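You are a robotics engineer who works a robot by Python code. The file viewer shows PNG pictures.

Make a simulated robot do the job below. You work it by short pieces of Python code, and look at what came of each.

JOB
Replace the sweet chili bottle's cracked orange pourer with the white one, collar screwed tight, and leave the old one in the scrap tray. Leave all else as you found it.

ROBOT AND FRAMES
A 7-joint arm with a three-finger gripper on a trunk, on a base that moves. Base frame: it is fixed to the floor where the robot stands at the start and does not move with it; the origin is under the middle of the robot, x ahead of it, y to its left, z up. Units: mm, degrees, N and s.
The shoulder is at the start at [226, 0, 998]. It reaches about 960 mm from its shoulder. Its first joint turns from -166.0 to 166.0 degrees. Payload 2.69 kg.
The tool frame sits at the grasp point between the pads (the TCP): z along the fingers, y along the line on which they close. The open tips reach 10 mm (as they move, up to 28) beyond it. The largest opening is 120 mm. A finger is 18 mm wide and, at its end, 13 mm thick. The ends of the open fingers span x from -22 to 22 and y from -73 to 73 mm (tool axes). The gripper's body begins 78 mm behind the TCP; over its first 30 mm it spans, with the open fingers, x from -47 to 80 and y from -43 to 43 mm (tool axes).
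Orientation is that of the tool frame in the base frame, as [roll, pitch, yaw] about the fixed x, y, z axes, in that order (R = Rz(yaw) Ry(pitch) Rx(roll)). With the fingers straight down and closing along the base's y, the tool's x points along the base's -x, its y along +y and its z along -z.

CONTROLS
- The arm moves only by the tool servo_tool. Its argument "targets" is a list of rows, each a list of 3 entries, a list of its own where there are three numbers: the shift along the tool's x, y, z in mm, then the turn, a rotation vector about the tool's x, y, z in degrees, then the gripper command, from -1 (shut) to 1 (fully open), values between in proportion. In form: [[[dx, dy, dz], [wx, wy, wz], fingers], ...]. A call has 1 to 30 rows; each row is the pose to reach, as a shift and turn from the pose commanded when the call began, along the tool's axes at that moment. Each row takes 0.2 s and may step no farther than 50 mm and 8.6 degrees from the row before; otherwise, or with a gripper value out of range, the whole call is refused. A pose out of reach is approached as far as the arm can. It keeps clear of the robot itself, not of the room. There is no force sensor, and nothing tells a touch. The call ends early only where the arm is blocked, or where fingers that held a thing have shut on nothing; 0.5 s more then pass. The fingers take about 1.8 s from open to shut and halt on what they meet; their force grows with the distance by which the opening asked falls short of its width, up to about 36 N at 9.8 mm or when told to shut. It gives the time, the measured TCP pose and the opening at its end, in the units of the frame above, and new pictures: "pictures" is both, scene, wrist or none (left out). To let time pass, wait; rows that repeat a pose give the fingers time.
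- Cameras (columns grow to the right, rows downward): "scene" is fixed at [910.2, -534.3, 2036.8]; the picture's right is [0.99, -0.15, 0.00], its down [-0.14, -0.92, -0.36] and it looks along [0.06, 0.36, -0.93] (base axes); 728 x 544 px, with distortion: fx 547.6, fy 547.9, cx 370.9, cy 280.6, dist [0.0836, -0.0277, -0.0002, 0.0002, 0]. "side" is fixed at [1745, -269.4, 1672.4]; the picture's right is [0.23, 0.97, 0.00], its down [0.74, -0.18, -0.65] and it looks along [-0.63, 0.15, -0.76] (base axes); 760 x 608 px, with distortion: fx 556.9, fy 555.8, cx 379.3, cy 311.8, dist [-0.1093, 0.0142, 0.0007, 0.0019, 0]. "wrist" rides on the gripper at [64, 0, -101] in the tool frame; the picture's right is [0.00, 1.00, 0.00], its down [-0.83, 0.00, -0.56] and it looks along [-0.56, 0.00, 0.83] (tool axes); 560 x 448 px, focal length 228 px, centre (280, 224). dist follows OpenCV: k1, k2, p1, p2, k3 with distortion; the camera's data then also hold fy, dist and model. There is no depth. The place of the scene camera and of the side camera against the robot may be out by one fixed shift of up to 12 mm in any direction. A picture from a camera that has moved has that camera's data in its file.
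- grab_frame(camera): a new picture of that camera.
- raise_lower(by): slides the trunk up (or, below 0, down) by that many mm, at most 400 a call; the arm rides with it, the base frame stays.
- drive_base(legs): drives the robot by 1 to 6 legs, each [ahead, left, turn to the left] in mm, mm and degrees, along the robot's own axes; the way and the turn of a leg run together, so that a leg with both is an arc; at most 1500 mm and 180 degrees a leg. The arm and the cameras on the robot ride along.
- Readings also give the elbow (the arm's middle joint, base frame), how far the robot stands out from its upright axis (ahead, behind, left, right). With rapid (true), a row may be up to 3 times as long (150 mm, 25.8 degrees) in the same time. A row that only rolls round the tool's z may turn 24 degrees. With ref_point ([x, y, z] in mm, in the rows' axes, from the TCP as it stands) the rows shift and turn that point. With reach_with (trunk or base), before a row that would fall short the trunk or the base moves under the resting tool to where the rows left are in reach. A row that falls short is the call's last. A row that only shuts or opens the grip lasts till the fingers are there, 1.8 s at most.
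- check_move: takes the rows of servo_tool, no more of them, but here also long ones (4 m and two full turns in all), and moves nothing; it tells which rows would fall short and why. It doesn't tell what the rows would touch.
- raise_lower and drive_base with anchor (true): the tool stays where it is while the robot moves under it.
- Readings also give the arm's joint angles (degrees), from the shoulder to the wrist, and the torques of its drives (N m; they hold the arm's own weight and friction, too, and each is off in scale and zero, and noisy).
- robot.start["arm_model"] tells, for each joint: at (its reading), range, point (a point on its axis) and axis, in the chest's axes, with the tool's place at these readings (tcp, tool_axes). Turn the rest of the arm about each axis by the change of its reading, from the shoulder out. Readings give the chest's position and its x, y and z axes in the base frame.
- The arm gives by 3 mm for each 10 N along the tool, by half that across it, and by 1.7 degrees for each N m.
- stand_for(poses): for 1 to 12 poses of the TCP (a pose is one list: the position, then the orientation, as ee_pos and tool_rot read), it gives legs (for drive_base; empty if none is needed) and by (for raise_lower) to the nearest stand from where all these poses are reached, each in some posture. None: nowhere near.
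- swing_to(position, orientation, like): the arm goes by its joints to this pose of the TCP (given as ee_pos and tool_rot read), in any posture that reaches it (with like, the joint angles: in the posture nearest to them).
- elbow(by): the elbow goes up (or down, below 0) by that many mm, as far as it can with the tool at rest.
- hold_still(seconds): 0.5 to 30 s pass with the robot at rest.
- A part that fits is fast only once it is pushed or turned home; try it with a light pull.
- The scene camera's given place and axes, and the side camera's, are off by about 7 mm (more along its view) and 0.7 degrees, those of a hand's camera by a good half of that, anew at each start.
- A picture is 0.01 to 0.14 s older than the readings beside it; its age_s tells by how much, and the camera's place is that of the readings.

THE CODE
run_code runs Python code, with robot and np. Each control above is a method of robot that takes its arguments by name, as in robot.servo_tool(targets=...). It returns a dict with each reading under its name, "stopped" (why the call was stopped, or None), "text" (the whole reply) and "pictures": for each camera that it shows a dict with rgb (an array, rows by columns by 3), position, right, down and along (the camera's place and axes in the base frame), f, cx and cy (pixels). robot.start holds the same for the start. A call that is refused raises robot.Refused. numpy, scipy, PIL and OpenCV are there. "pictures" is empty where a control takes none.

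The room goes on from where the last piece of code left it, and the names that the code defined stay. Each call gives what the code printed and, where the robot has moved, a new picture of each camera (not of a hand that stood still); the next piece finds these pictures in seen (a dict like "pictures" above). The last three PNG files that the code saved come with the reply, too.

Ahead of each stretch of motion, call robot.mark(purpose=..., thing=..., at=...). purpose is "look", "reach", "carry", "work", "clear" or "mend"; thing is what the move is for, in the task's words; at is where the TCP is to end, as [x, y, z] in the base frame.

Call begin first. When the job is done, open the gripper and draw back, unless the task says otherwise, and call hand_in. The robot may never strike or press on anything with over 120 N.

Request:
begin()

```text
The code runs in /workdir/runs/start0.
t: 0.0
ee_pos: [397.8, -264.5, 1007.7]
tool_rot: [179.9, -0.1, -180.0]
grip_width: 120.1
joint angles: [-10.5, 106.8, 55.6, 124.2, -124.5, -106.5, -124.1]
joint torques: [-0.52, 11.43, -6.18, -4.74, -0.07, 0.24, -0.07]
elbow: [563.6, 34.5, 1120.4]
trunk travel left (down, up): [-575.0, 38.0]
robot x, y, heading: [-0.9, -0.3, 0.3]
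stands out: [641.0, 306.0, 306.0, 346.0]
chest position: [126.5, -0.4, 998.5]
chest axes: [[1.0, 0.0, 0.0], [0.0, 1.0, 0.0], [0.0, 0.0, 1.0]]
at 0 s; pictures: scene, wrist, side
```

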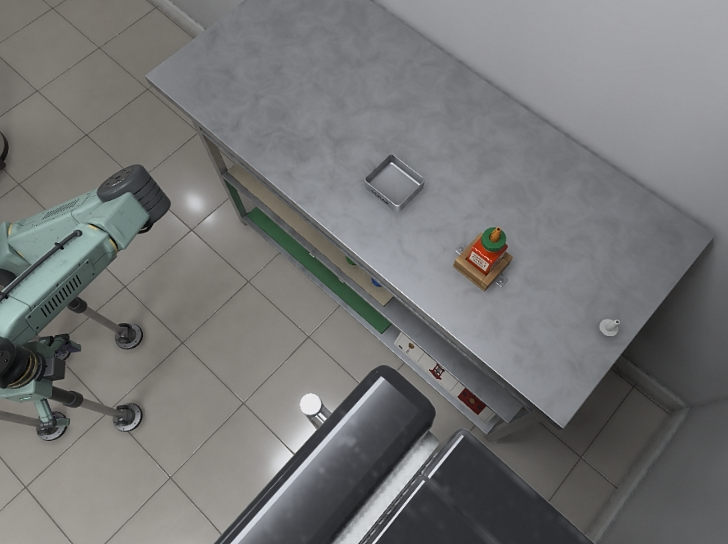

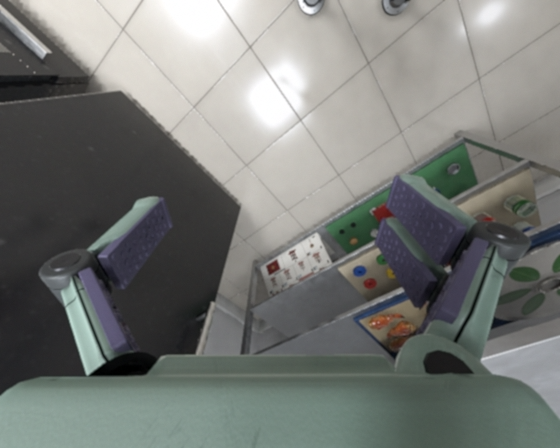

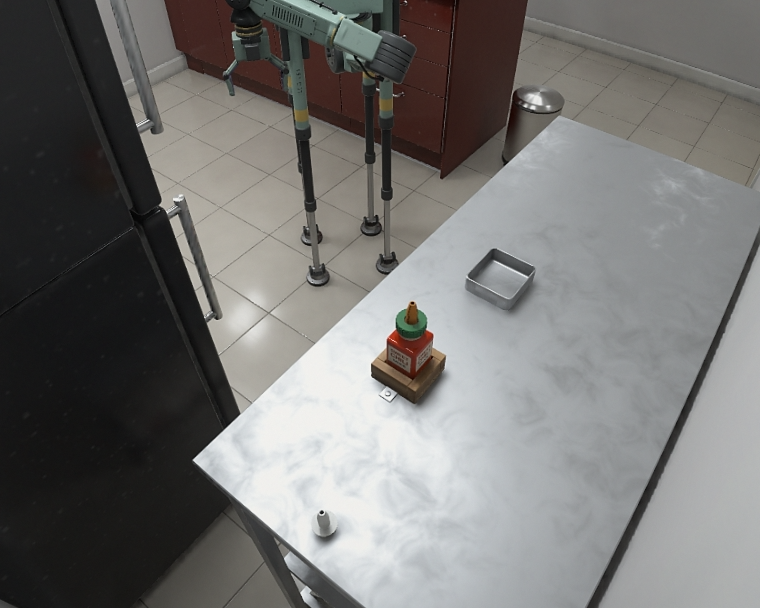

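```python
import cv2, json
from PIL import Image
s=robot.start
print(s.keys())
print(s['text'])
for k,p in s['pictures'].items():
    print(k,{a:(b if a!='rgb' else b.shape) for a,b in p.items()})
print(json.dumps(s['arm_model'],default=str))
def crop(p,x0,y0,x1,y1,sc,name):
    im=Image.fromarray(p['rgb'] if isinstance(p,dict) else p).crop((x0,y0,x1,y1)).resize(((x1-x0)*sc,(y1-y0)*sc),Image.BICUBIC); im.save(name)
P=s['pictures']
crop(P['scene'],440,210,530,300,10,'a.png')
crop(P['side'],360,290,460,410,9,'b.png')
crop(P['side'],295,495,355,555,12,'c.png')
```

```text
dict_keys(['stopped', 'text', 't', 'ee_pos', 'tool_rot', 'grip_width', 'joint angles', 'joint torques', 'elbow', 'trunk travel left (down, up)', 'robot x, y, heading', 'stands out', 'chest position', 'chest axes', 'pictures', 'arm_model'])
t: 0.0
ee_pos: [397.8, -264.5, 1007.7]
tool_rot: [179.9, -0.1, -180.0]
grip_width: 120.1
joint angles: [-10.5, 106.8, 55.6, 124.2, -124.5, -106.5, -124.1]
joint torques: [-0.52, 11.43, -6.18, -4.74, -0.07, 0.24, -0.07]
elbow: [563.6, 34.5, 1120.4]
trunk travel left (down, up): [-575.0, 38.0]
robot x, y, heading: [-0.9, -0.3, 0.3]
stands out: [641.0, 306.0, 306.0, 346.0]
chest position: [126.5, -0.4, 998.5]
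chest axes: [[1.0, 0.0, 0.0], [0.0, 1.0, 0.0], [0.0, 0.0, 1.0]]
scene {'position': array([ 910.2, -534.3, 2036.8]), 'right': array([ 0.9881, -0.1541,  0.    ]), 'down': array([-0.1438, -0.922 , -0.3596]), 'along': array([ 0.0554,  0.3553, -0.9331]), 'f': 547.6, 'cx': 370.9, 'cy': 280.6, 'fy': 547.9, 'dist': array([ 0.0836, -0.0277, -0.0002,  0.0002,  0.    ]), 'model': 'radial', 'age_s': 0.069, 'rgb': (544, 728, 3)}
wrist {'position': array([ 334.5, -262.5, 1108.6]), 'right': array([-4.9e-03,  1.0e+00, -4.0e-04]), 'down': array([0.8315, 0.0043, 0.5555]), 'along': array([ 0.5555,  0.0024, -0.8315]), 'f': 228.2, 'cx': 280.0, 'cy': 224.0, 'age_s': 0.096, 'rgb': (448, 560, 3)}
side {'position': array([1745. , -269.4, 1672.4]), 'right': array([0.2345, 0.9721, 0.    ]), 'down': array([ 0.7362, -0.1776, -0.653 ]), 'along': array([-0.6348,  0.1532, -0.7573]), 'f': 556.9, 'cx': 379.3, 'cy': 311.8, 'fy': 555.8, 'dist': array([-0.1093,  0.0142,  0.0007,  0.0019,  0.    ]), 'model': 'radial', 'age_s': 0.08, 'rgb': (608, 760, 3)}
{"at": [-10.46, 106.79, 55.64, 124.17, -124.47, -106.53, -124.08], "range": [[-164.0, 164.0], [-66.0, 124.0], [-147.0, 147.0], [2.0, 147.0], [-164.0, 164.0], [-115.0, 115.0], [-172.0, 172.0]], "point": [[100.0, 0.0, 100.0], [100.0, 0.0, 0.0], [201.7, 18.8, 31.2], [438.6, 32.9, 123.1], [403.9, -70.1, 175.0], [272.3, -264.5, 244.7], [272.3, -264.5, 174.7]], "axis": [[0.0, 0.0, -1.0], [0.1816, -0.9834, 0.0], [0.9414, 0.1738, 0.2889], [0.337, -0.5117, -0.7903], [-0.5374, -0.7938, 0.2847], [-0.828, 0.5607, 0.0001], [-0.0002, -0.0001, -1.0]], "slides": [false, false, false, false, false, false, false], "tcp": [272.3, -264.5, 9.3], "tool_axes": [[-1.0, 0.0004, 0.0002], [0.0004, 1.0, -0.0001], [-0.0002, -0.0001, -1.0]]}
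at 0 s; pictures: a.png, b.png, c.png
```

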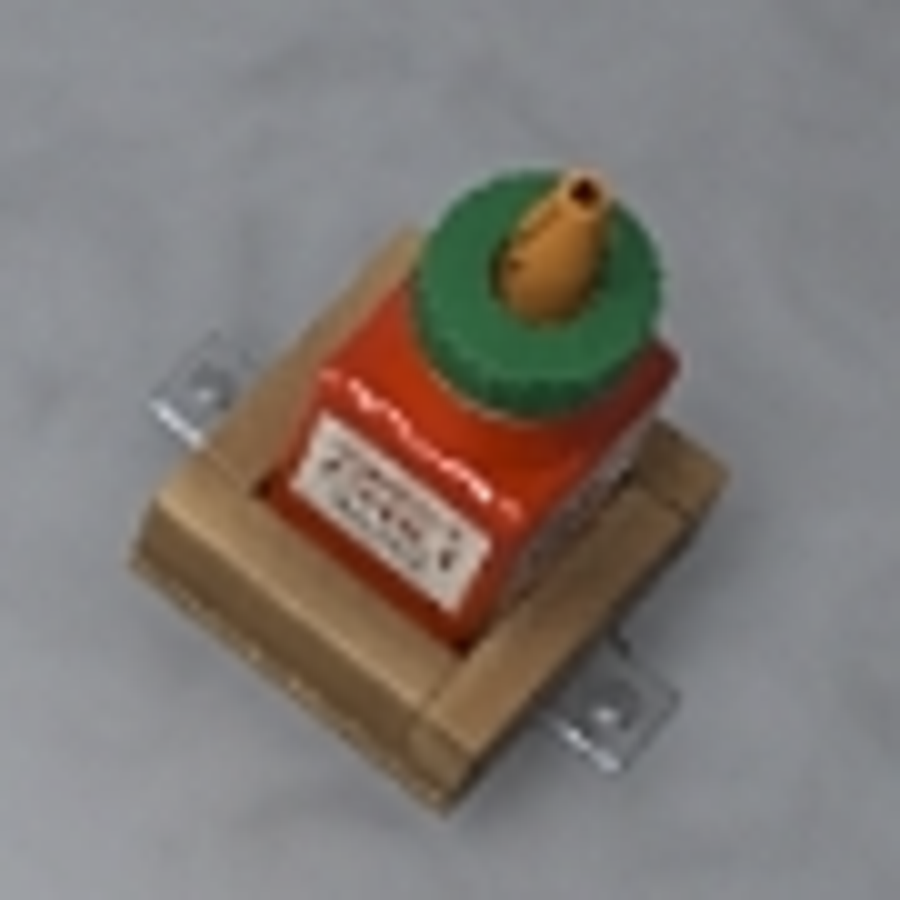

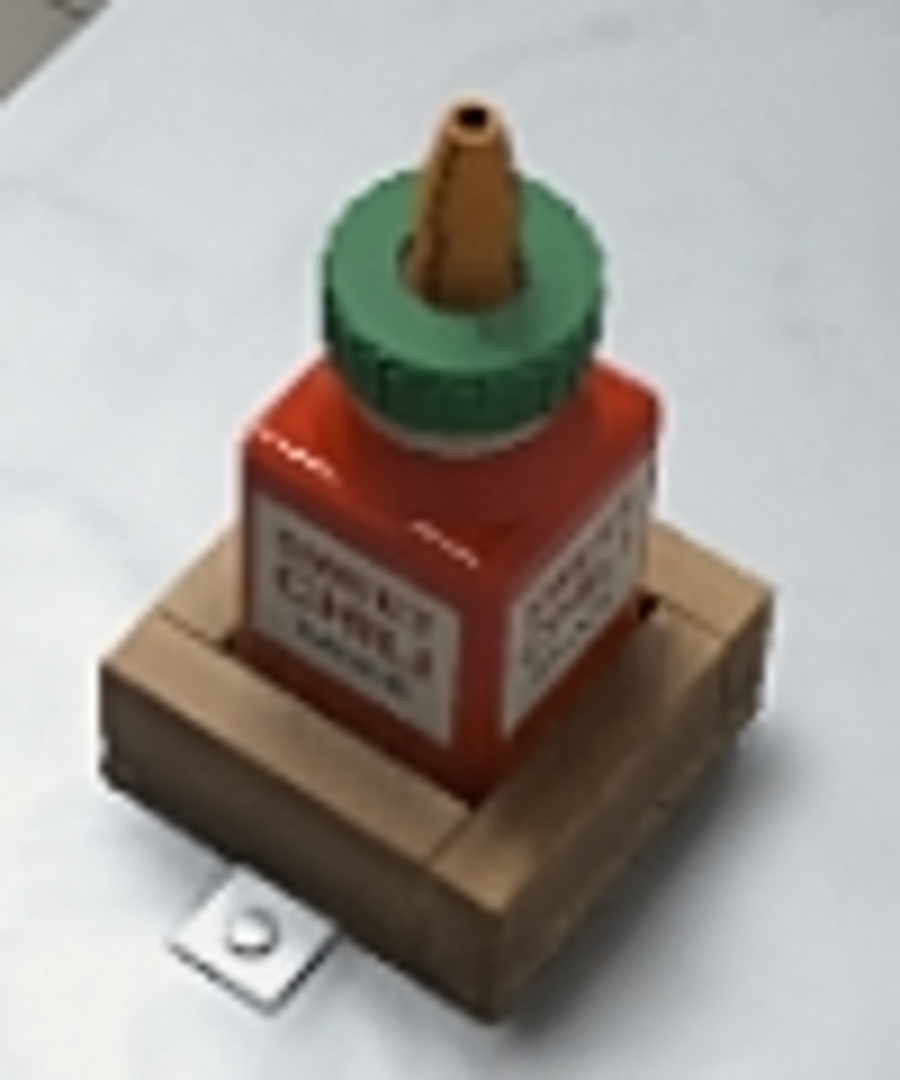

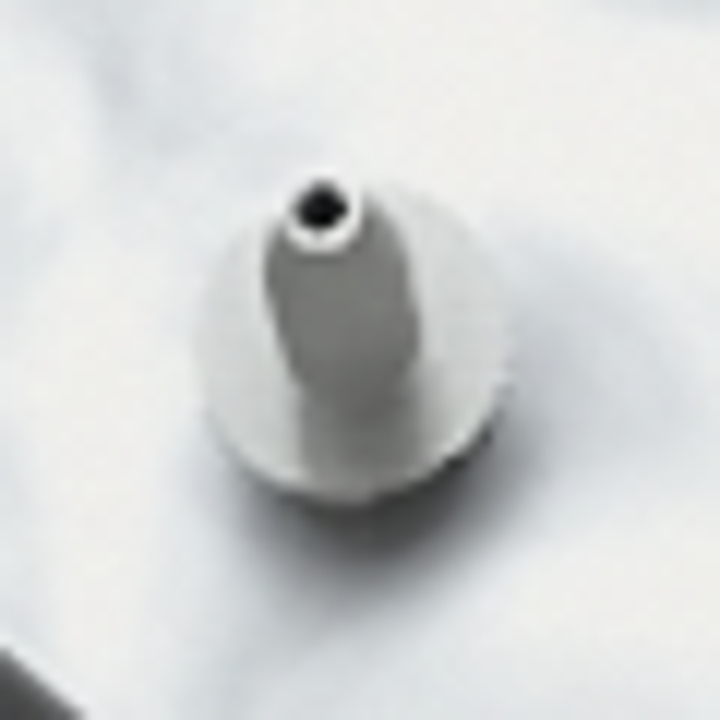

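```python
from scipy.spatial.transform import Rotation as Rot
def ray(p,uv):
    K=np.array([[p['f'],0,p['cx']],[0,p.get('fy',p['f']),p['cy']],[0,0,1]])
    d=np.array(p.get('dist',np.zeros(5)),float)
    n=cv2.undistortPoints(np.array([[uv]],float),K,d)[0,0]
    v=p['right']*n[0]+p['down']*n[1]+p['along']
    return np.array(p['position'],float),v/np.linalg.norm(v)
def proj(p,X):
    X=np.atleast_2d(np.array(X,float))-p['position']
    c=np.stack([X@p['right'],X@p['down'],X@p['along']],1)
    K=np.array([[p['f'],0,p['cx']],[0,p.get('fy',p['f']),p['cy']],[0,0,1]])
    d=np.array(p.get('dist',np.zeros(5)),float)
    return cv2.projectPoints(c,np.zeros(3),np.zeros(3),K,d)[0][:,0]
def tri(obs):
    A=np.zeros((3,3));b=np.zeros(3);rs=[]
    for p,uv in obs:
        o,v=ray(p,uv);M=np.eye(3)-np.outer(v,v);A+=M;b+=M@o;rs.append((o,M))
    X=np.linalg.solve(A,b)
    return X,[np.linalg.norm(M@(X-o)).round(1) for o,M in rs]
def onz(p,uv,z):
    o,v=ray(p,uv);return o+v*(z-o[2])/v[2]
np.set_printoptions(precision=1,suppress=True)
sc,sd=P['scene'],P['side']
crop(sc,585,300,635,350,14,'a.png')
crop(sc,355,145,435,220,10,'b.png')
crop(sd,455,240,545,320,10,'c.png')
print('orange tip',tri([(sc,(440+58.4-.5,210+19-.5)),(sd,(360+472/9-.5,290+117/9-.5))]))
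print('collar top',tri([(sc,(440+54-.5,210+28-.5)),(sd,(360+463/9-.5,290+270/9-.5))]))
print('bolt',tri([(sc,(440+61.2-.5,210+70.5-.5)),(sd,(360+251/9-.5,290+931/9-.5))]))
print('white tip',tri([(sc,(617.5,322)),(sd,(295+322/12-.5,495+207/12-.5))]))
print('corner',tri([(sc,(563,428)),(sd,(193,460))]))
print('corner2',tri([(sc,(146,75)),(sd,(560,116))]))
```

```text
orange tip (array([1230.7,  -95.8, 1066.6]), [np.float64(0.6), np.float64(0.6)])
collar top (array([1230.2,  -95.8, 1027.1]), [np.float64(0.1), np.float64(0.1)])
bolt (array([1265. , -140.4,  890.3]), [np.float64(0.6), np.float64(0.6)])
white tip (array([1459.6, -282.8,  943. ]), [np.float64(2.7), np.float64(2.7)])
corner (array([1311.5, -465.8,  882.5]), [np.float64(4.1), np.float64(4.1)])
corner2 (array([493.8, 553.5, 880.9]), [np.float64(1.7), np.float64(1.7)])
at 0 s; pictures: a.png, b.png, c.png
```

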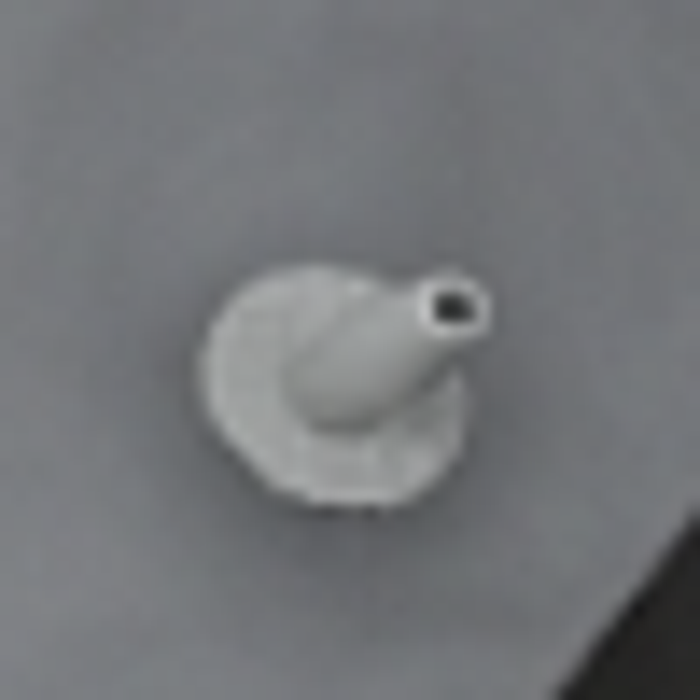

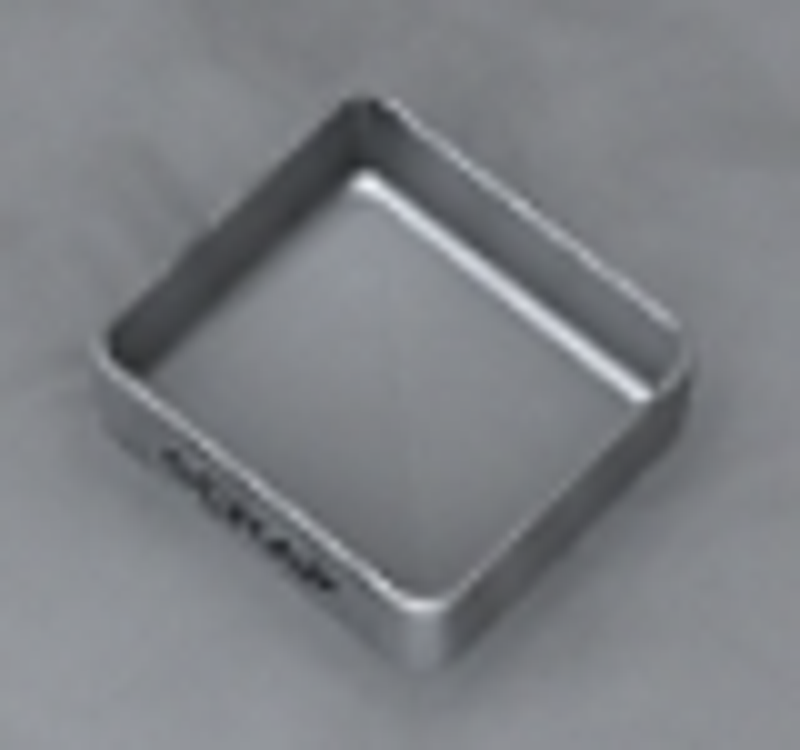

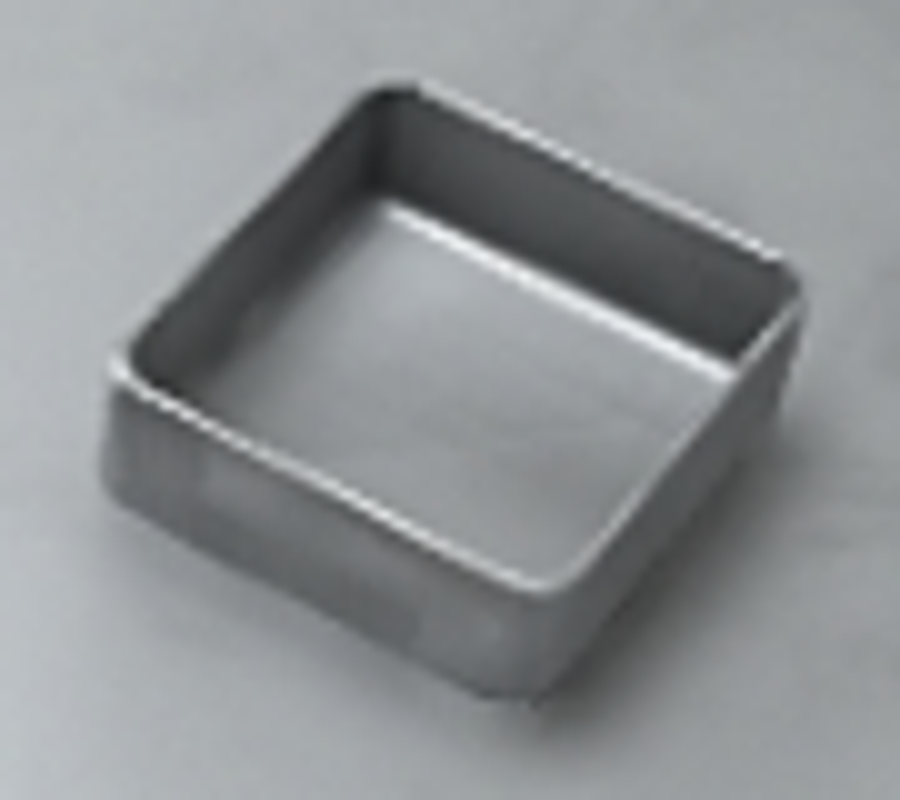

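```python
tc_s=[(355+9.5,145+34.5),(355+36.5,145+9.5),(355+69,145+35),(355+42,145+61)]
tc_d=[(455+39.5,240+8),(455+80.5,240+28.5),(455+54,240+59),(455+11.5,240+36)]
TC=[]
for a,b in zip(tc_s,tc_d):
    X,e=tri([(sc,np.array(a)-.5),(sd,np.array(b)-.5)]);TC.append(X);print(X,e)
print(np.mean(TC,0))
print('fridge floor side',[onz(sd,u,0) for u in [(130,606),(225,508)]])
print('feet',[onz(sd,u,0) for u in [(318,277),(387,266),(312,238),(371,228)]])
print('feet',[onz(sc,u,0) for u in [(129,337),(127,418),(52,428)]])
w=P['wrist']
print('fridge floor wrist',[onz(w,u,0) for u in [(241,205),(122,91),(0,102),(90,80)]])
print('table legs wrist',[onz(w,u,0) for u in [(252,266),(458,134)]])
for z in (1600,1700,1800):
    print(z,[onz(sc,u,z) for u in [(383,365),(436,410),(215,544),(465,430),(595,544),(311,404)]])
crop(sc,0,0,728,544,2,'a.png');crop(sd,0,0,760,608,2,'b.png');crop(w,0,0,560,448,2,'c.png')
```

```text
[1000.1  146.8  917.3] [np.float64(0.5), np.float64(0.5)]
[1074.   203.4  918.4] [np.float64(0.9), np.float64(0.9)]
[1137.5  121.8  919.5] [np.float64(1.1), np.float64(1.1)]
[1063.4   64.7  919.3] [np.float64(0.5), np.float64(0.5)]
[1068.7  134.2  918.6]
fridge floor side [array([1248. , -877.3,    0. ]), array([1011.6, -584.3,    0. ])]
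feet [array([  94.6, -136.2,    0. ]), array([ 99.1, 161.6,   0. ]), array([-155.1, -122.5,    0. ]), array([-158.7,  150.8,    0. ])]
feet [array([ 92.8, 156.5,   0. ]), array([  88.9, -144.1,    0. ]), array([-164.6, -135.2,    0. ])]
fridge floor wrist [array([ 949.8, -475.8,    0. ]), array([ 405.8, -927.2,    0. ]), array([  449.5, -1468.3,     0. ]), array([  367.2, -1043.9,     0. ])]
table legs wrist [array([1412.6, -444.2,    0. ]), array([570.5, 561.1,   0. ])]
1600 [array([ 934.5, -441.4, 1600. ]), array([ 969.6, -482.6, 1600. ]), array([ 796.3, -548.3, 1600. ]), array([ 988.6, -500.5, 1600. ]), array([1061.5, -588.8, 1600. ]), array([ 873.8, -463. , 1600. ])]
1700 [array([ 929. , -462.7, 1700. ]), array([ 956. , -494.4, 1700. ]), array([ 822.4, -545.1, 1700. ]), array([ 970.6, -508.3, 1700. ]), array([1026.9, -576.3, 1700. ]), array([ 882.2, -479.3, 1700. ])]
1800 [array([ 923.4, -484. , 1800. ]), array([ 942.4, -506.3, 1800. ]), array([ 848.4, -541.9, 1800. ]), array([ 952.7, -516. , 1800. ]), array([ 992.2, -563.9, 1800. ]), array([ 890.5, -495.7, 1800. ])]
at 0 s; pictures: a.png, b.png, c.png
```

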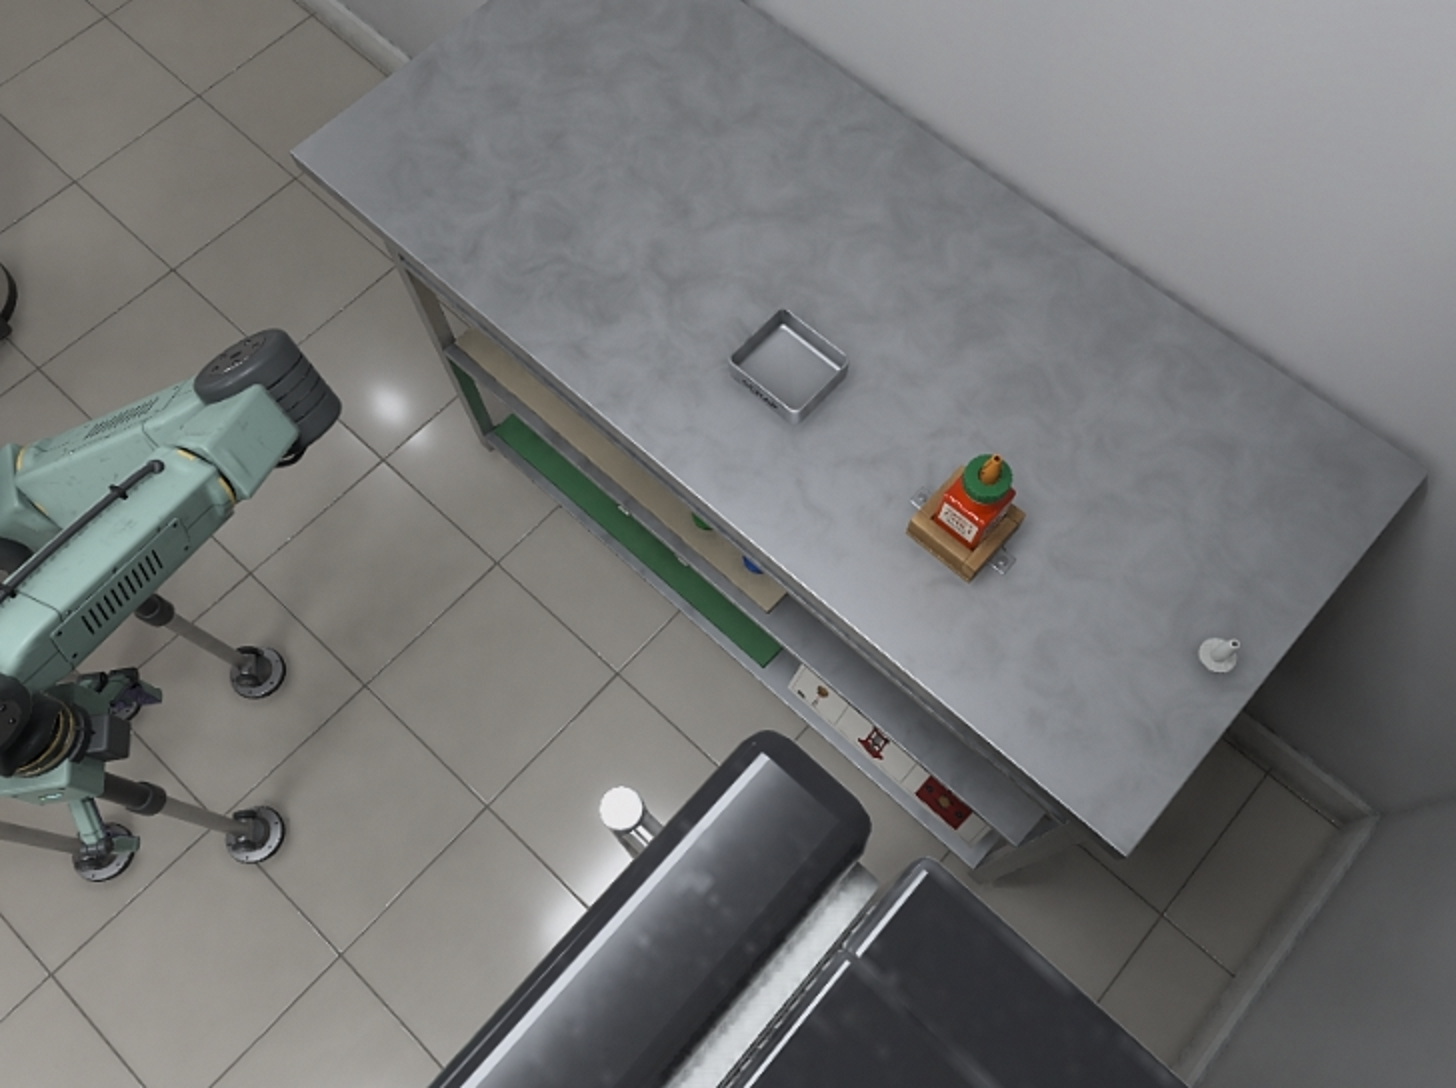

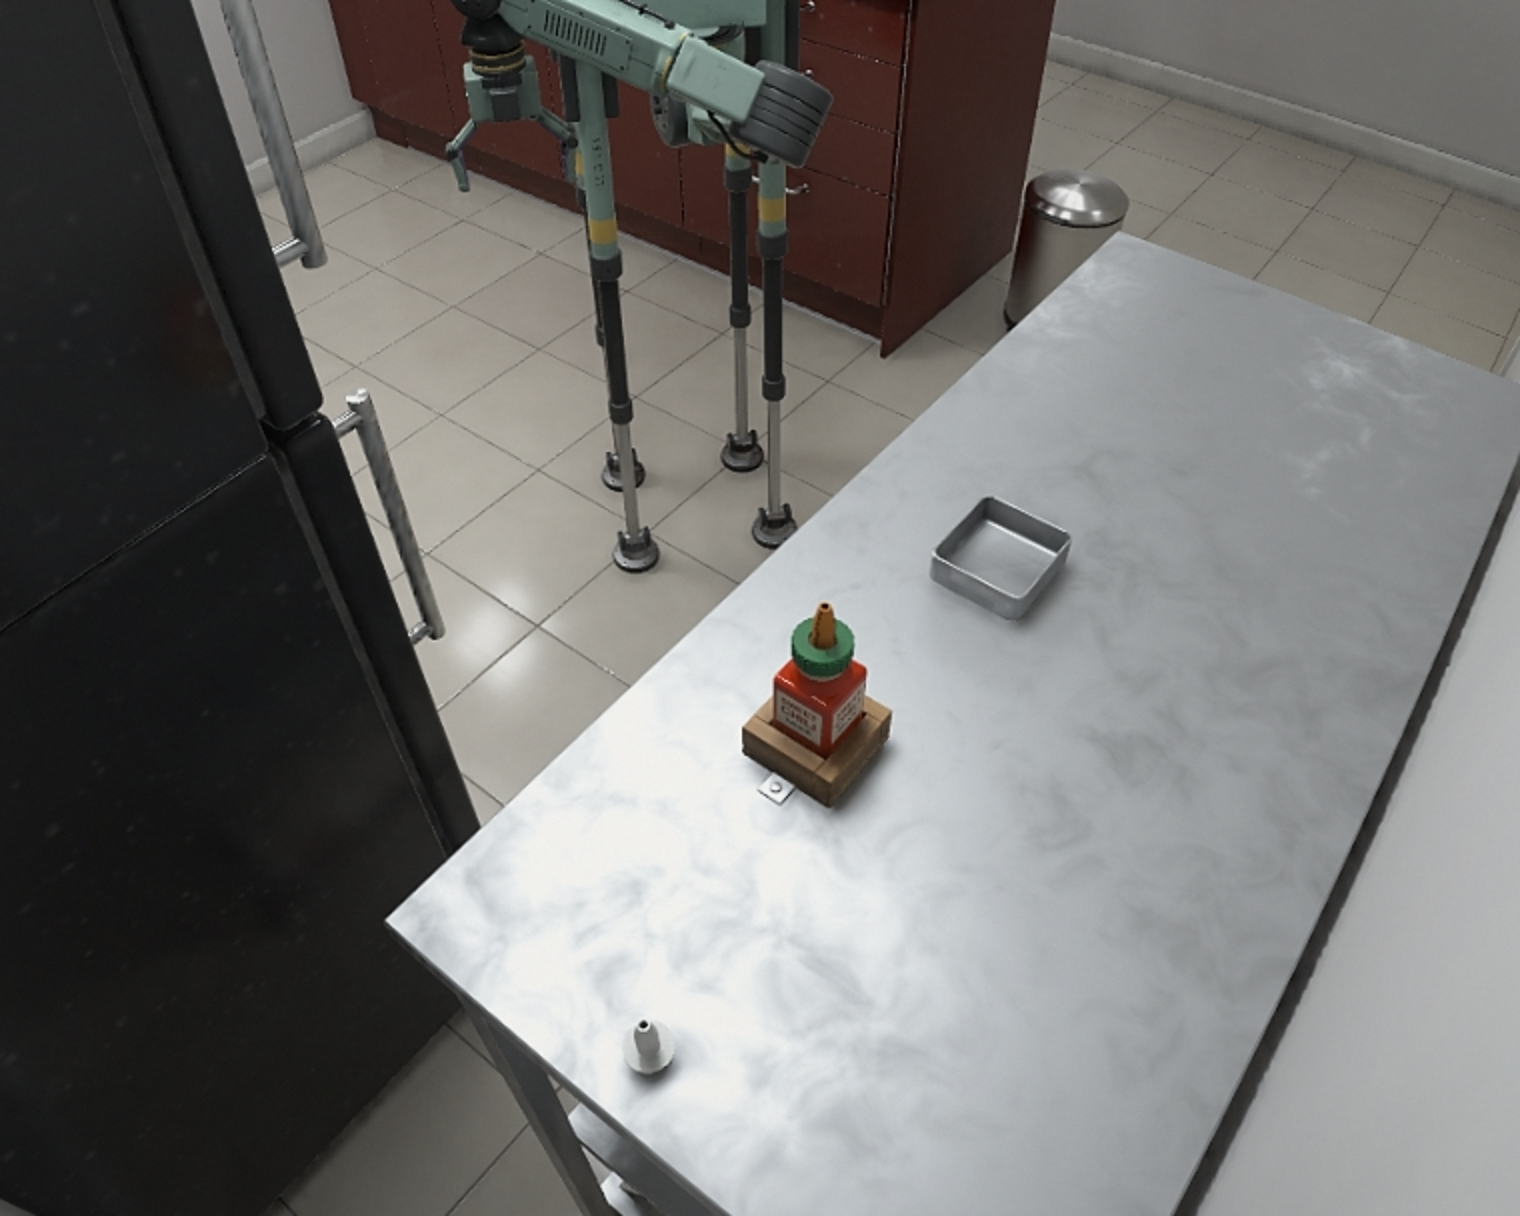

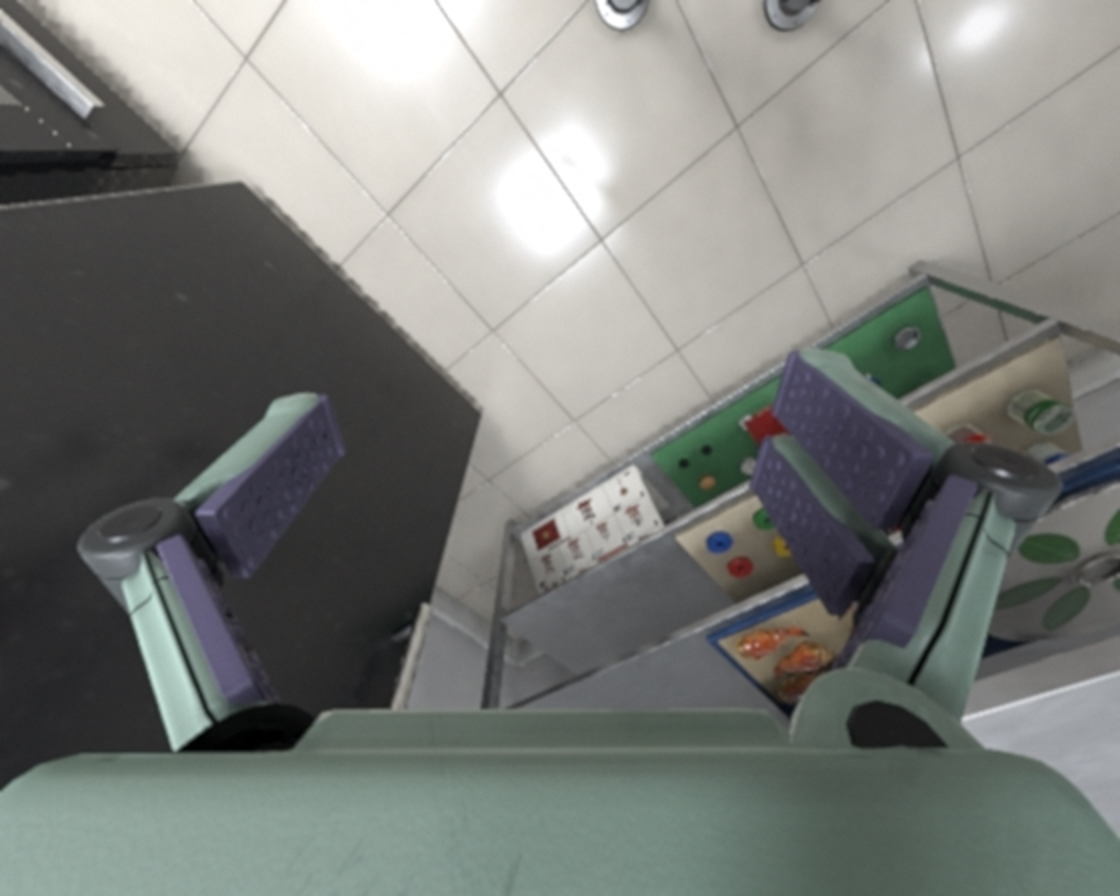

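```python
AM=s['arm_model']
q0=np.array(AM['at']);PT=np.array(AM['point']);AX=np.array(AM['axis']);AX/=np.linalg.norm(AX,axis=1)[:,None];RG=np.array(AM['range'])
def fk(q):
    R=np.eye(3);t=np.zeros(3);pts=[]
    for i in range(7):
        pts.append(R@PT[i]+t)
        Ri=Rot.from_rotvec(AX[i]*np.radians(q[i]-q0[i])).as_matrix()
        t=R@(PT[i]-Ri@PT[i])+t;R=R@Ri
    return R@np.array(AM['tcp'])+t,R@np.array(AM['tool_axes']).T,np.array(pts)
for e in (2,10,20,30,45,60,90,124,147):
    q=q0.copy();q[3]=e;p,R,pts=fk(q);print(e,np.linalg.norm(pts[5]-pts[1]).round(0))
poses=[[1230,-96,1040,180,0,180],[1230,-96,1120,180,0,180],[1460,-283,935,180,0,180],[1460,-283,1080,180,0,180],[1069,134,940,180,0,180],[1069,134,1100,180,0,180]]
try:
    r=robot.stand_for(poses=poses);print(r['text'])
except Exception as ex: print(ex)
print('handle',tri([(sc,(311,404)),(sd,(118,0))]))
for z in (900,1000,1100,1200):print(z,onz(sd,(180,198),z),onz(sd,(157,130),z),onz(sd,(160,205),z))
```

```text
2 721.0
10 724.0
20 721.0
30 714.0
45 692.0
60 659.0
90 559.0
124 400.0
147 272.0
legs: [[675.0, -150.0, 0.0]]
by: 0.0
handle (array([ 858.5, -435. , 1402.2]), [np.float64(4.3), np.float64(4.3)])
900 [ 656.7 -475.   900. ] [ 333.3 -540.3  900. ] [ 670.8 -520.2  900. ]
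1000 [ 797.6 -448.4 1000. ] [ 516.1 -505.2 1000. ] [ 809.9 -487.7 1000. ]
1100 [ 938.5 -421.7 1100. ] [ 698.8 -470.2 1100. ] [ 949.  -455.2 1100. ]
1200 [1079.4 -395.1 1200. ] [ 881.6 -435.1 1200. ] [1088.  -422.8 1200. ]
at 0 s; pictures: scene, wrist, side
```

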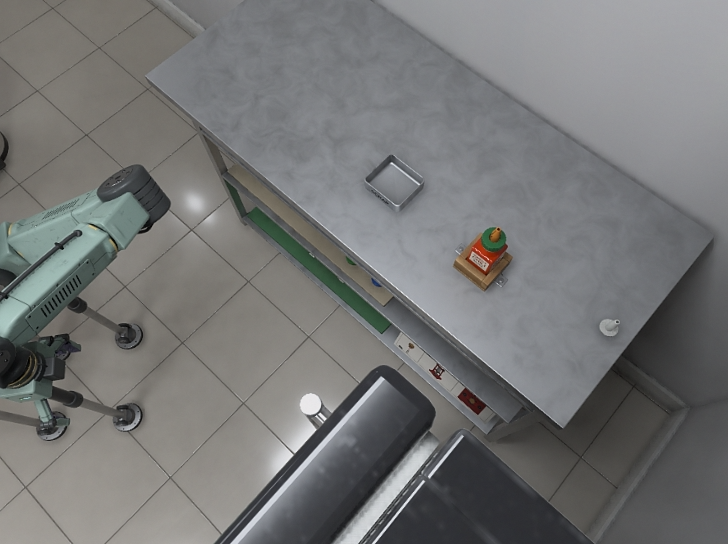

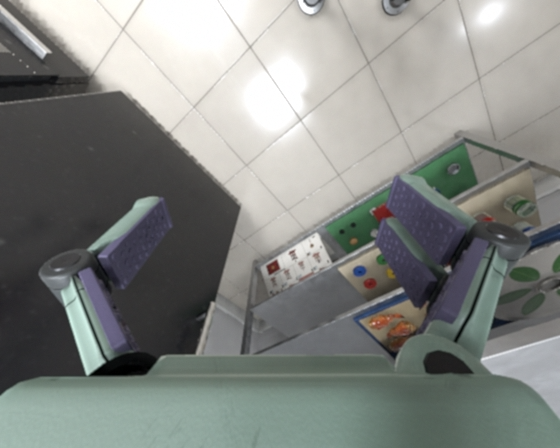

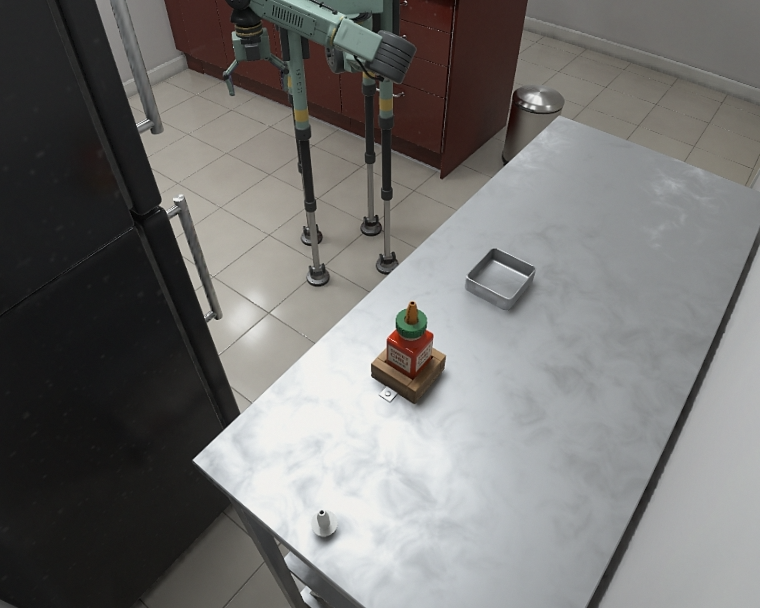

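```python
from scipy.optimize import least_squares
def Rz(a): return Rot.from_euler('z',a,degrees=True).as_matrix()
def Rd(yaw): return Rot.from_euler('xyz',[180,0,yaw],degrees=True).as_matrix()
def ik(p,R,chest,head,qi,q7=None):
    pc=Rz(head).T@(np.array(p,float)-chest);Rc=Rz(head).T@R
    def f(q):
        a,b,_=fk(q)
        lim=np.maximum(0,q-(RG[:,1]-6))+np.maximum(0,RG[:,0]+6-q)
        if q7 is None: e=Rot.from_matrix(b@Rc.T).as_rotvec()*500
        else: e=np.r_[(b[:,2]-Rc[:,2])*500,(q[6]-q7)*5]
        return np.r_[a-pc,e,(q-qi)[:6]*0.01,lim*.3]
    r=least_squares(f,qi);a,b,pts=fk(r.x)
    return r.x,np.linalg.norm(a-pc),Rz(head)@pts[3]+chest,Rot.from_matrix(Rz(head)@b).as_euler('xyz',degrees=True)
for st,h in [((610,-140),15),((600,-150),8)]:
    ch=np.r_[st,1036]+Rz(h)@[127,0,0]
    print(st,h)
    for p in [[1150,-130,1130],[1230,-96,1120],[1230,-96,1040],[1460,-283,940],[1460,-283,1020],[1069,134,950],[1069,134,1050],[1200,60,920]]:
        qi=q0.copy();qi[6]=160
        print(p,*ik(p,Rd(180),ch,h,qi,160))
```

```text
(610, -140) 15
[1150, -130, 1130] [ -45.   118.1   52.1  111.7 -132.5 -109.2  160. ] 0.0024496093769957486 [1007.   171.1 1224.7] [180.   -0.  -49.1]
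[1230, -96, 1120] [ -42.9  117.8   61.5  100.9 -124.7 -109.   160. ] 0.000788372728527178 [1020.4  165.4 1219. ] [-180.    -0.   -36.2]
[1230, -96, 1040] [ -41.2  104.9   62.5  110.8 -114.9 -109.   160. ] 0.00044709010091497785 [1046.7  186.9 1144.1] [-180.    -0.   -42.5]
[1460, -283, 940] [   5.9  100.8   85.    52.6  -95.7 -100.5  160. ] 0.0038096437387660858 [1183.5  -60.2 1106.6] [180.   -0.  -24.5]
[1460, -283, 1020] [  10.7  107.3   83.7   41.9  -97.2 -106.9  160. ] 0.006079622088939178 [1173.6  -90.6 1146.6] [180.   -0.  -19.7]
[1069, 134, 950] [ -90.9   90.8   63.   132.4 -109.5 -109.   160. ] 0.001652579686331417 [ 760.9  273.4 1056.9] [180.   0. -10.]
[1069, 134, 1050] [ -92.1  105.1   54.9  122.6 -123.3 -109.1  160. ] 0.0015946397444366748 [ 756.1  254.4 1149.6] [180.    0.   -6.1]
[1200, 60, 920] [ -65.3   90.8   71.1  121.3 -100.7 -105.6  160. ] 0.0010838885181134038 [ 922.6  267.9 1052.2] [180.    0.  -22.6]
(600, -150) 8
[1150, -130, 1130] [ -58.5  118.1   52.3  111.6 -132.4 -109.2  160. ] 0.0026280252066282115 [ 973.   152.4 1224.7] [180.   -0.  -42.4]
[1230, -96, 1120] [ -54.6  117.9   62.   100.1 -124.3 -109.   160. ] 0.0009108204100971168 [ 995.1  143.  1219.1] [-180.    -0.   -30.5]
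[1230, -96, 1040] [ -53.   104.9   62.9  109.9 -114.5 -109.   160. ] 0.0006012063652858794 [1019.   167.  1144.3] [-180.     0.   -36.7]
[1460, -283, 940] [  -5.6  100.7   84.6   55.2  -95.8 -100.5  160. ] 0.0032392655800758214 [1176.3  -69.5 1106.2] [180.   -0.  -22.6]
[1460, -283, 1020] [  -1.2  107.1   83.    45.2  -97.6 -106.9  160. ] 0.004989550719799067 [1168.8  -98.2 1146.3] [180.   -0.  -18.2]
[1069, 134, 950] [ -99.8   91.2   64.8  127.5 -107.  -109.   160. ] 0.0016795359241934915 [ 745.3  233.8 1058.3] [180.    0.   -2.8]
[1069, 134, 1050] [-100.8  105.6   57.8  118.1 -120.5 -109.1  160. ] 0.0016089118257013161 [ 743.   214.7 1151. ] [-180.     0.     0.9]
[1200, 60, 920] [ -74.9   90.    71.2  117.8  -99.  -106.6  160. ] 0.0011668671140317292 [ 902.3  234.8 1047.2] [180.    0.  -16.2]
at 0 s; pictures: none, as the robot has not moved
```

```python
qi=q0.copy();qi[6]=160
qq=ik([553,-158,1120],Rd(-58),np.array([127,0,1036.]),0,qi,160);print(qq)
robot.mark(purpose='reach',thing='collar of the sweet chili bottle',at=[1185,-150,1120])
r=robot.raise_lower(by=38);print(r['text'])
r=robot.swing_to(position=[553,-158,1120],orientation=[180,0,float(qq[3][2])],like=[float(x) for x in qq[0]]);print(r['text'])
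```

```text
(array([ -38.4,  117.2,   56.9,  107.4, -127.9, -109. ,  160. ]), np.float64(0.0007309979552019558), array([ 489.5,  170.4, 1217.5]), array([-180. ,   -0. ,  -63.8]))
t: 1.1
ee_pos: [398.1, -263.8, 1045.6]
tool_rot: [179.9, -0.1, -180.0]
grip_width: 120.1
joint angles: [-10.5, 106.9, 55.6, 124.1, -124.6, -106.6, -124.1]
joint torques: [-0.38, 11.27, -6.64, -5.14, 0.06, 0.16, -0.03]
elbow: [563.0, 30.8, 1158.4]
trunk travel left (down, up): [-613.0, 0.0]
robot x, y, heading: [-0.9, -0.3, 0.3]
stands out: [641.0, 306.0, 306.0, 346.0]
chest position: [125.0, 0.8, 1036.0]
chest axes: [[1.0, 0.0, -0.0001], [0.0, 1.0, 0.0], [0.0001, 0.0, 1.0]]
t: 7.2
ee_pos: [554.0, -157.6, 1120.1]
tool_rot: [179.8, 0.0, -63.8]
grip_width: 120.1
joint angles: [-37.0, 115.4, 56.0, 107.1, -126.8, -110.8, 158.8]
joint torques: [-0.33, 12.18, -7.08, -4.74, -0.08, 0.23, -0.07]
elbow: [496.0, 167.1, 1206.2]
trunk travel left (down, up): [-613.0, 0.0]
robot x, y, heading: [-0.9, -0.3, 0.3]
stands out: [629.0, 306.0, 306.0, 306.0]
chest position: [124.9, 0.8, 1036.5]
chest axes: [[1.0, 0.0, 0.0], [0.0, 1.0, 0.0], [0.0, 0.0, 1.0]]
at 7 s; pictures: scene, wrist, side
```

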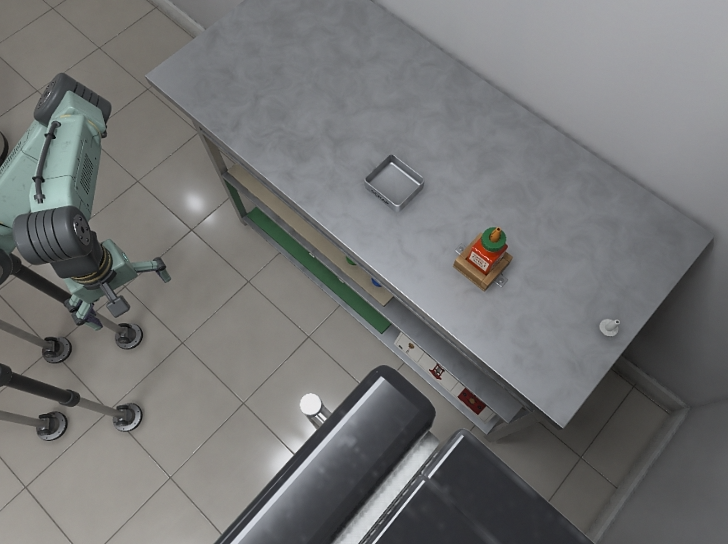

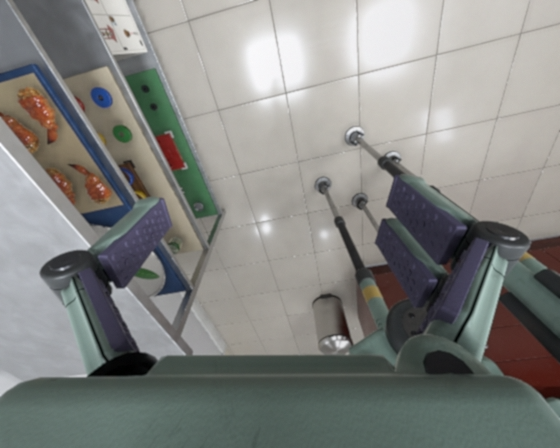

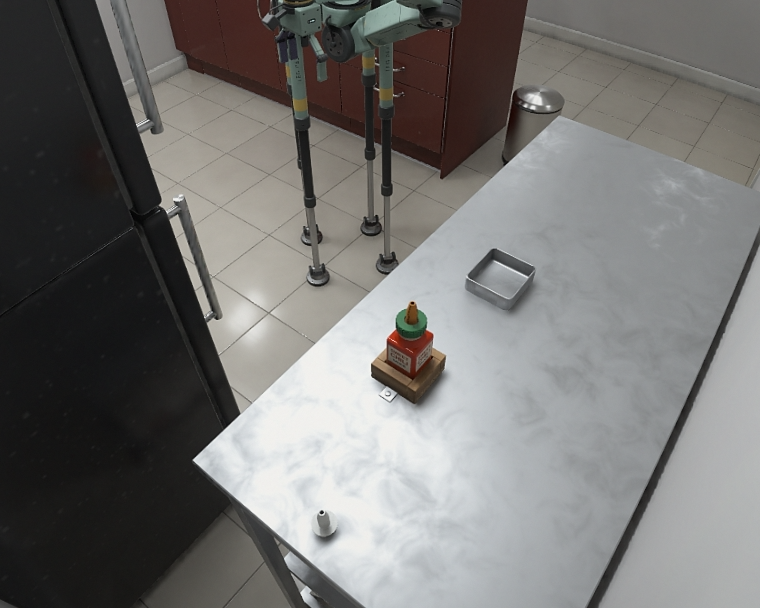

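```python
H=[dict(seen)]
robot.mark(purpose='reach',thing='collar of the sweet chili bottle',at=[1185,-150,1120])
r=robot.drive_base(legs=[[588,-218,15]]);print(r['text'])
```

```text
t: 10.9
ee_pos: [1188.1, -149.6, 1120.5]
tool_rot: [179.8, 0.1, -48.7]
grip_width: 120.1
joint angles: [-37.0, 115.4, 56.0, 107.1, -126.8, -110.8, 158.7]
joint torques: [-0.47, 12.03, -6.96, -4.75, -0.02, 0.3, -0.05]
elbow: [1048.6, 148.2, 1207.3]
trunk travel left (down, up): [-613.0, 1.0]
robot x, y, heading: [613.6, -140.5, 14.9]
stands out: [629.0, 306.0, 306.0, 306.0]
chest position: [734.8, -107.0, 1036.8]
chest axes: [[0.9661, 0.2582, -0.0003], [-0.2582, 0.9661, 0.0], [0.0003, 0.0, 1.0]]
at 11 s; pictures: scene, wrist, side
```

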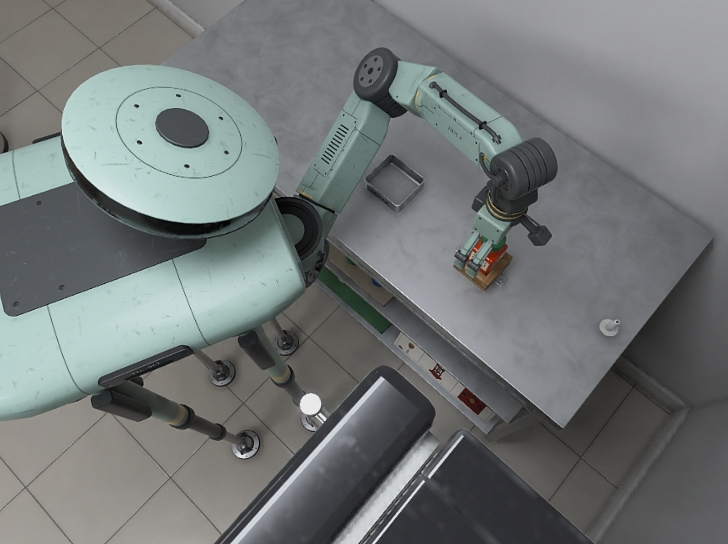

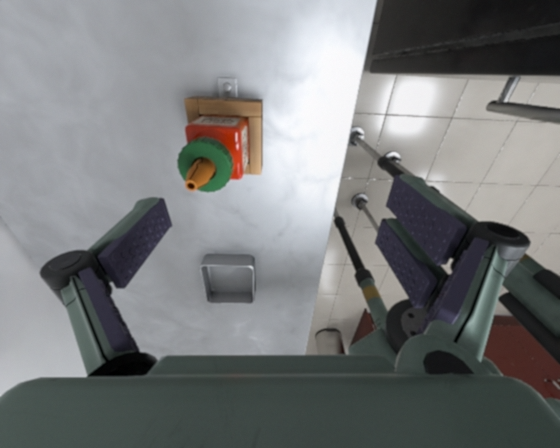

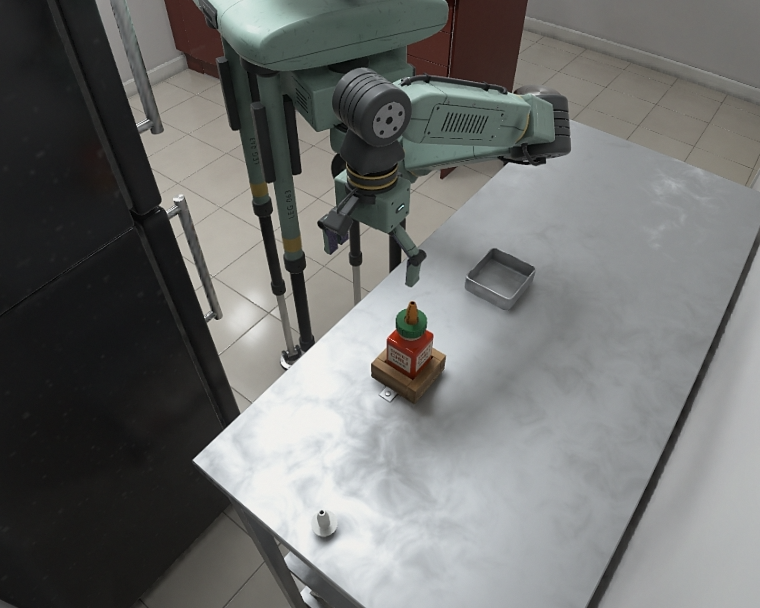

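```python
H.append(dict(seen));RD=[None,r]
w1=seen['wrist']
print({k:v for k,v in w1.items() if k!='rgb'})
crop(w1,165,70,275,200,8,'a.png')
crop(seen['side'],300,170,450,350,6,'b.png')
print(proj(w1,[[1230.7,-95.8,1066.6],[1230.2,-95.8,1027.1],[1265,-140.4,890.3]]))
```

```text
{'position': array([1231.2, -196.4, 1221.4]), 'right': array([-0.7, -0.7,  0. ]), 'down': array([-0.6,  0.6,  0.6]), 'along': array([-0.4,  0.4, -0.8]), 'f': 228.2, 'cx': 280.0, 'cy': 224.0, 'age_s': 0.088}
[[191.  193.6]
 [205.8 174.3]
 [229.7  90.8]]
at 11 s; pictures: a.png, b.png
```

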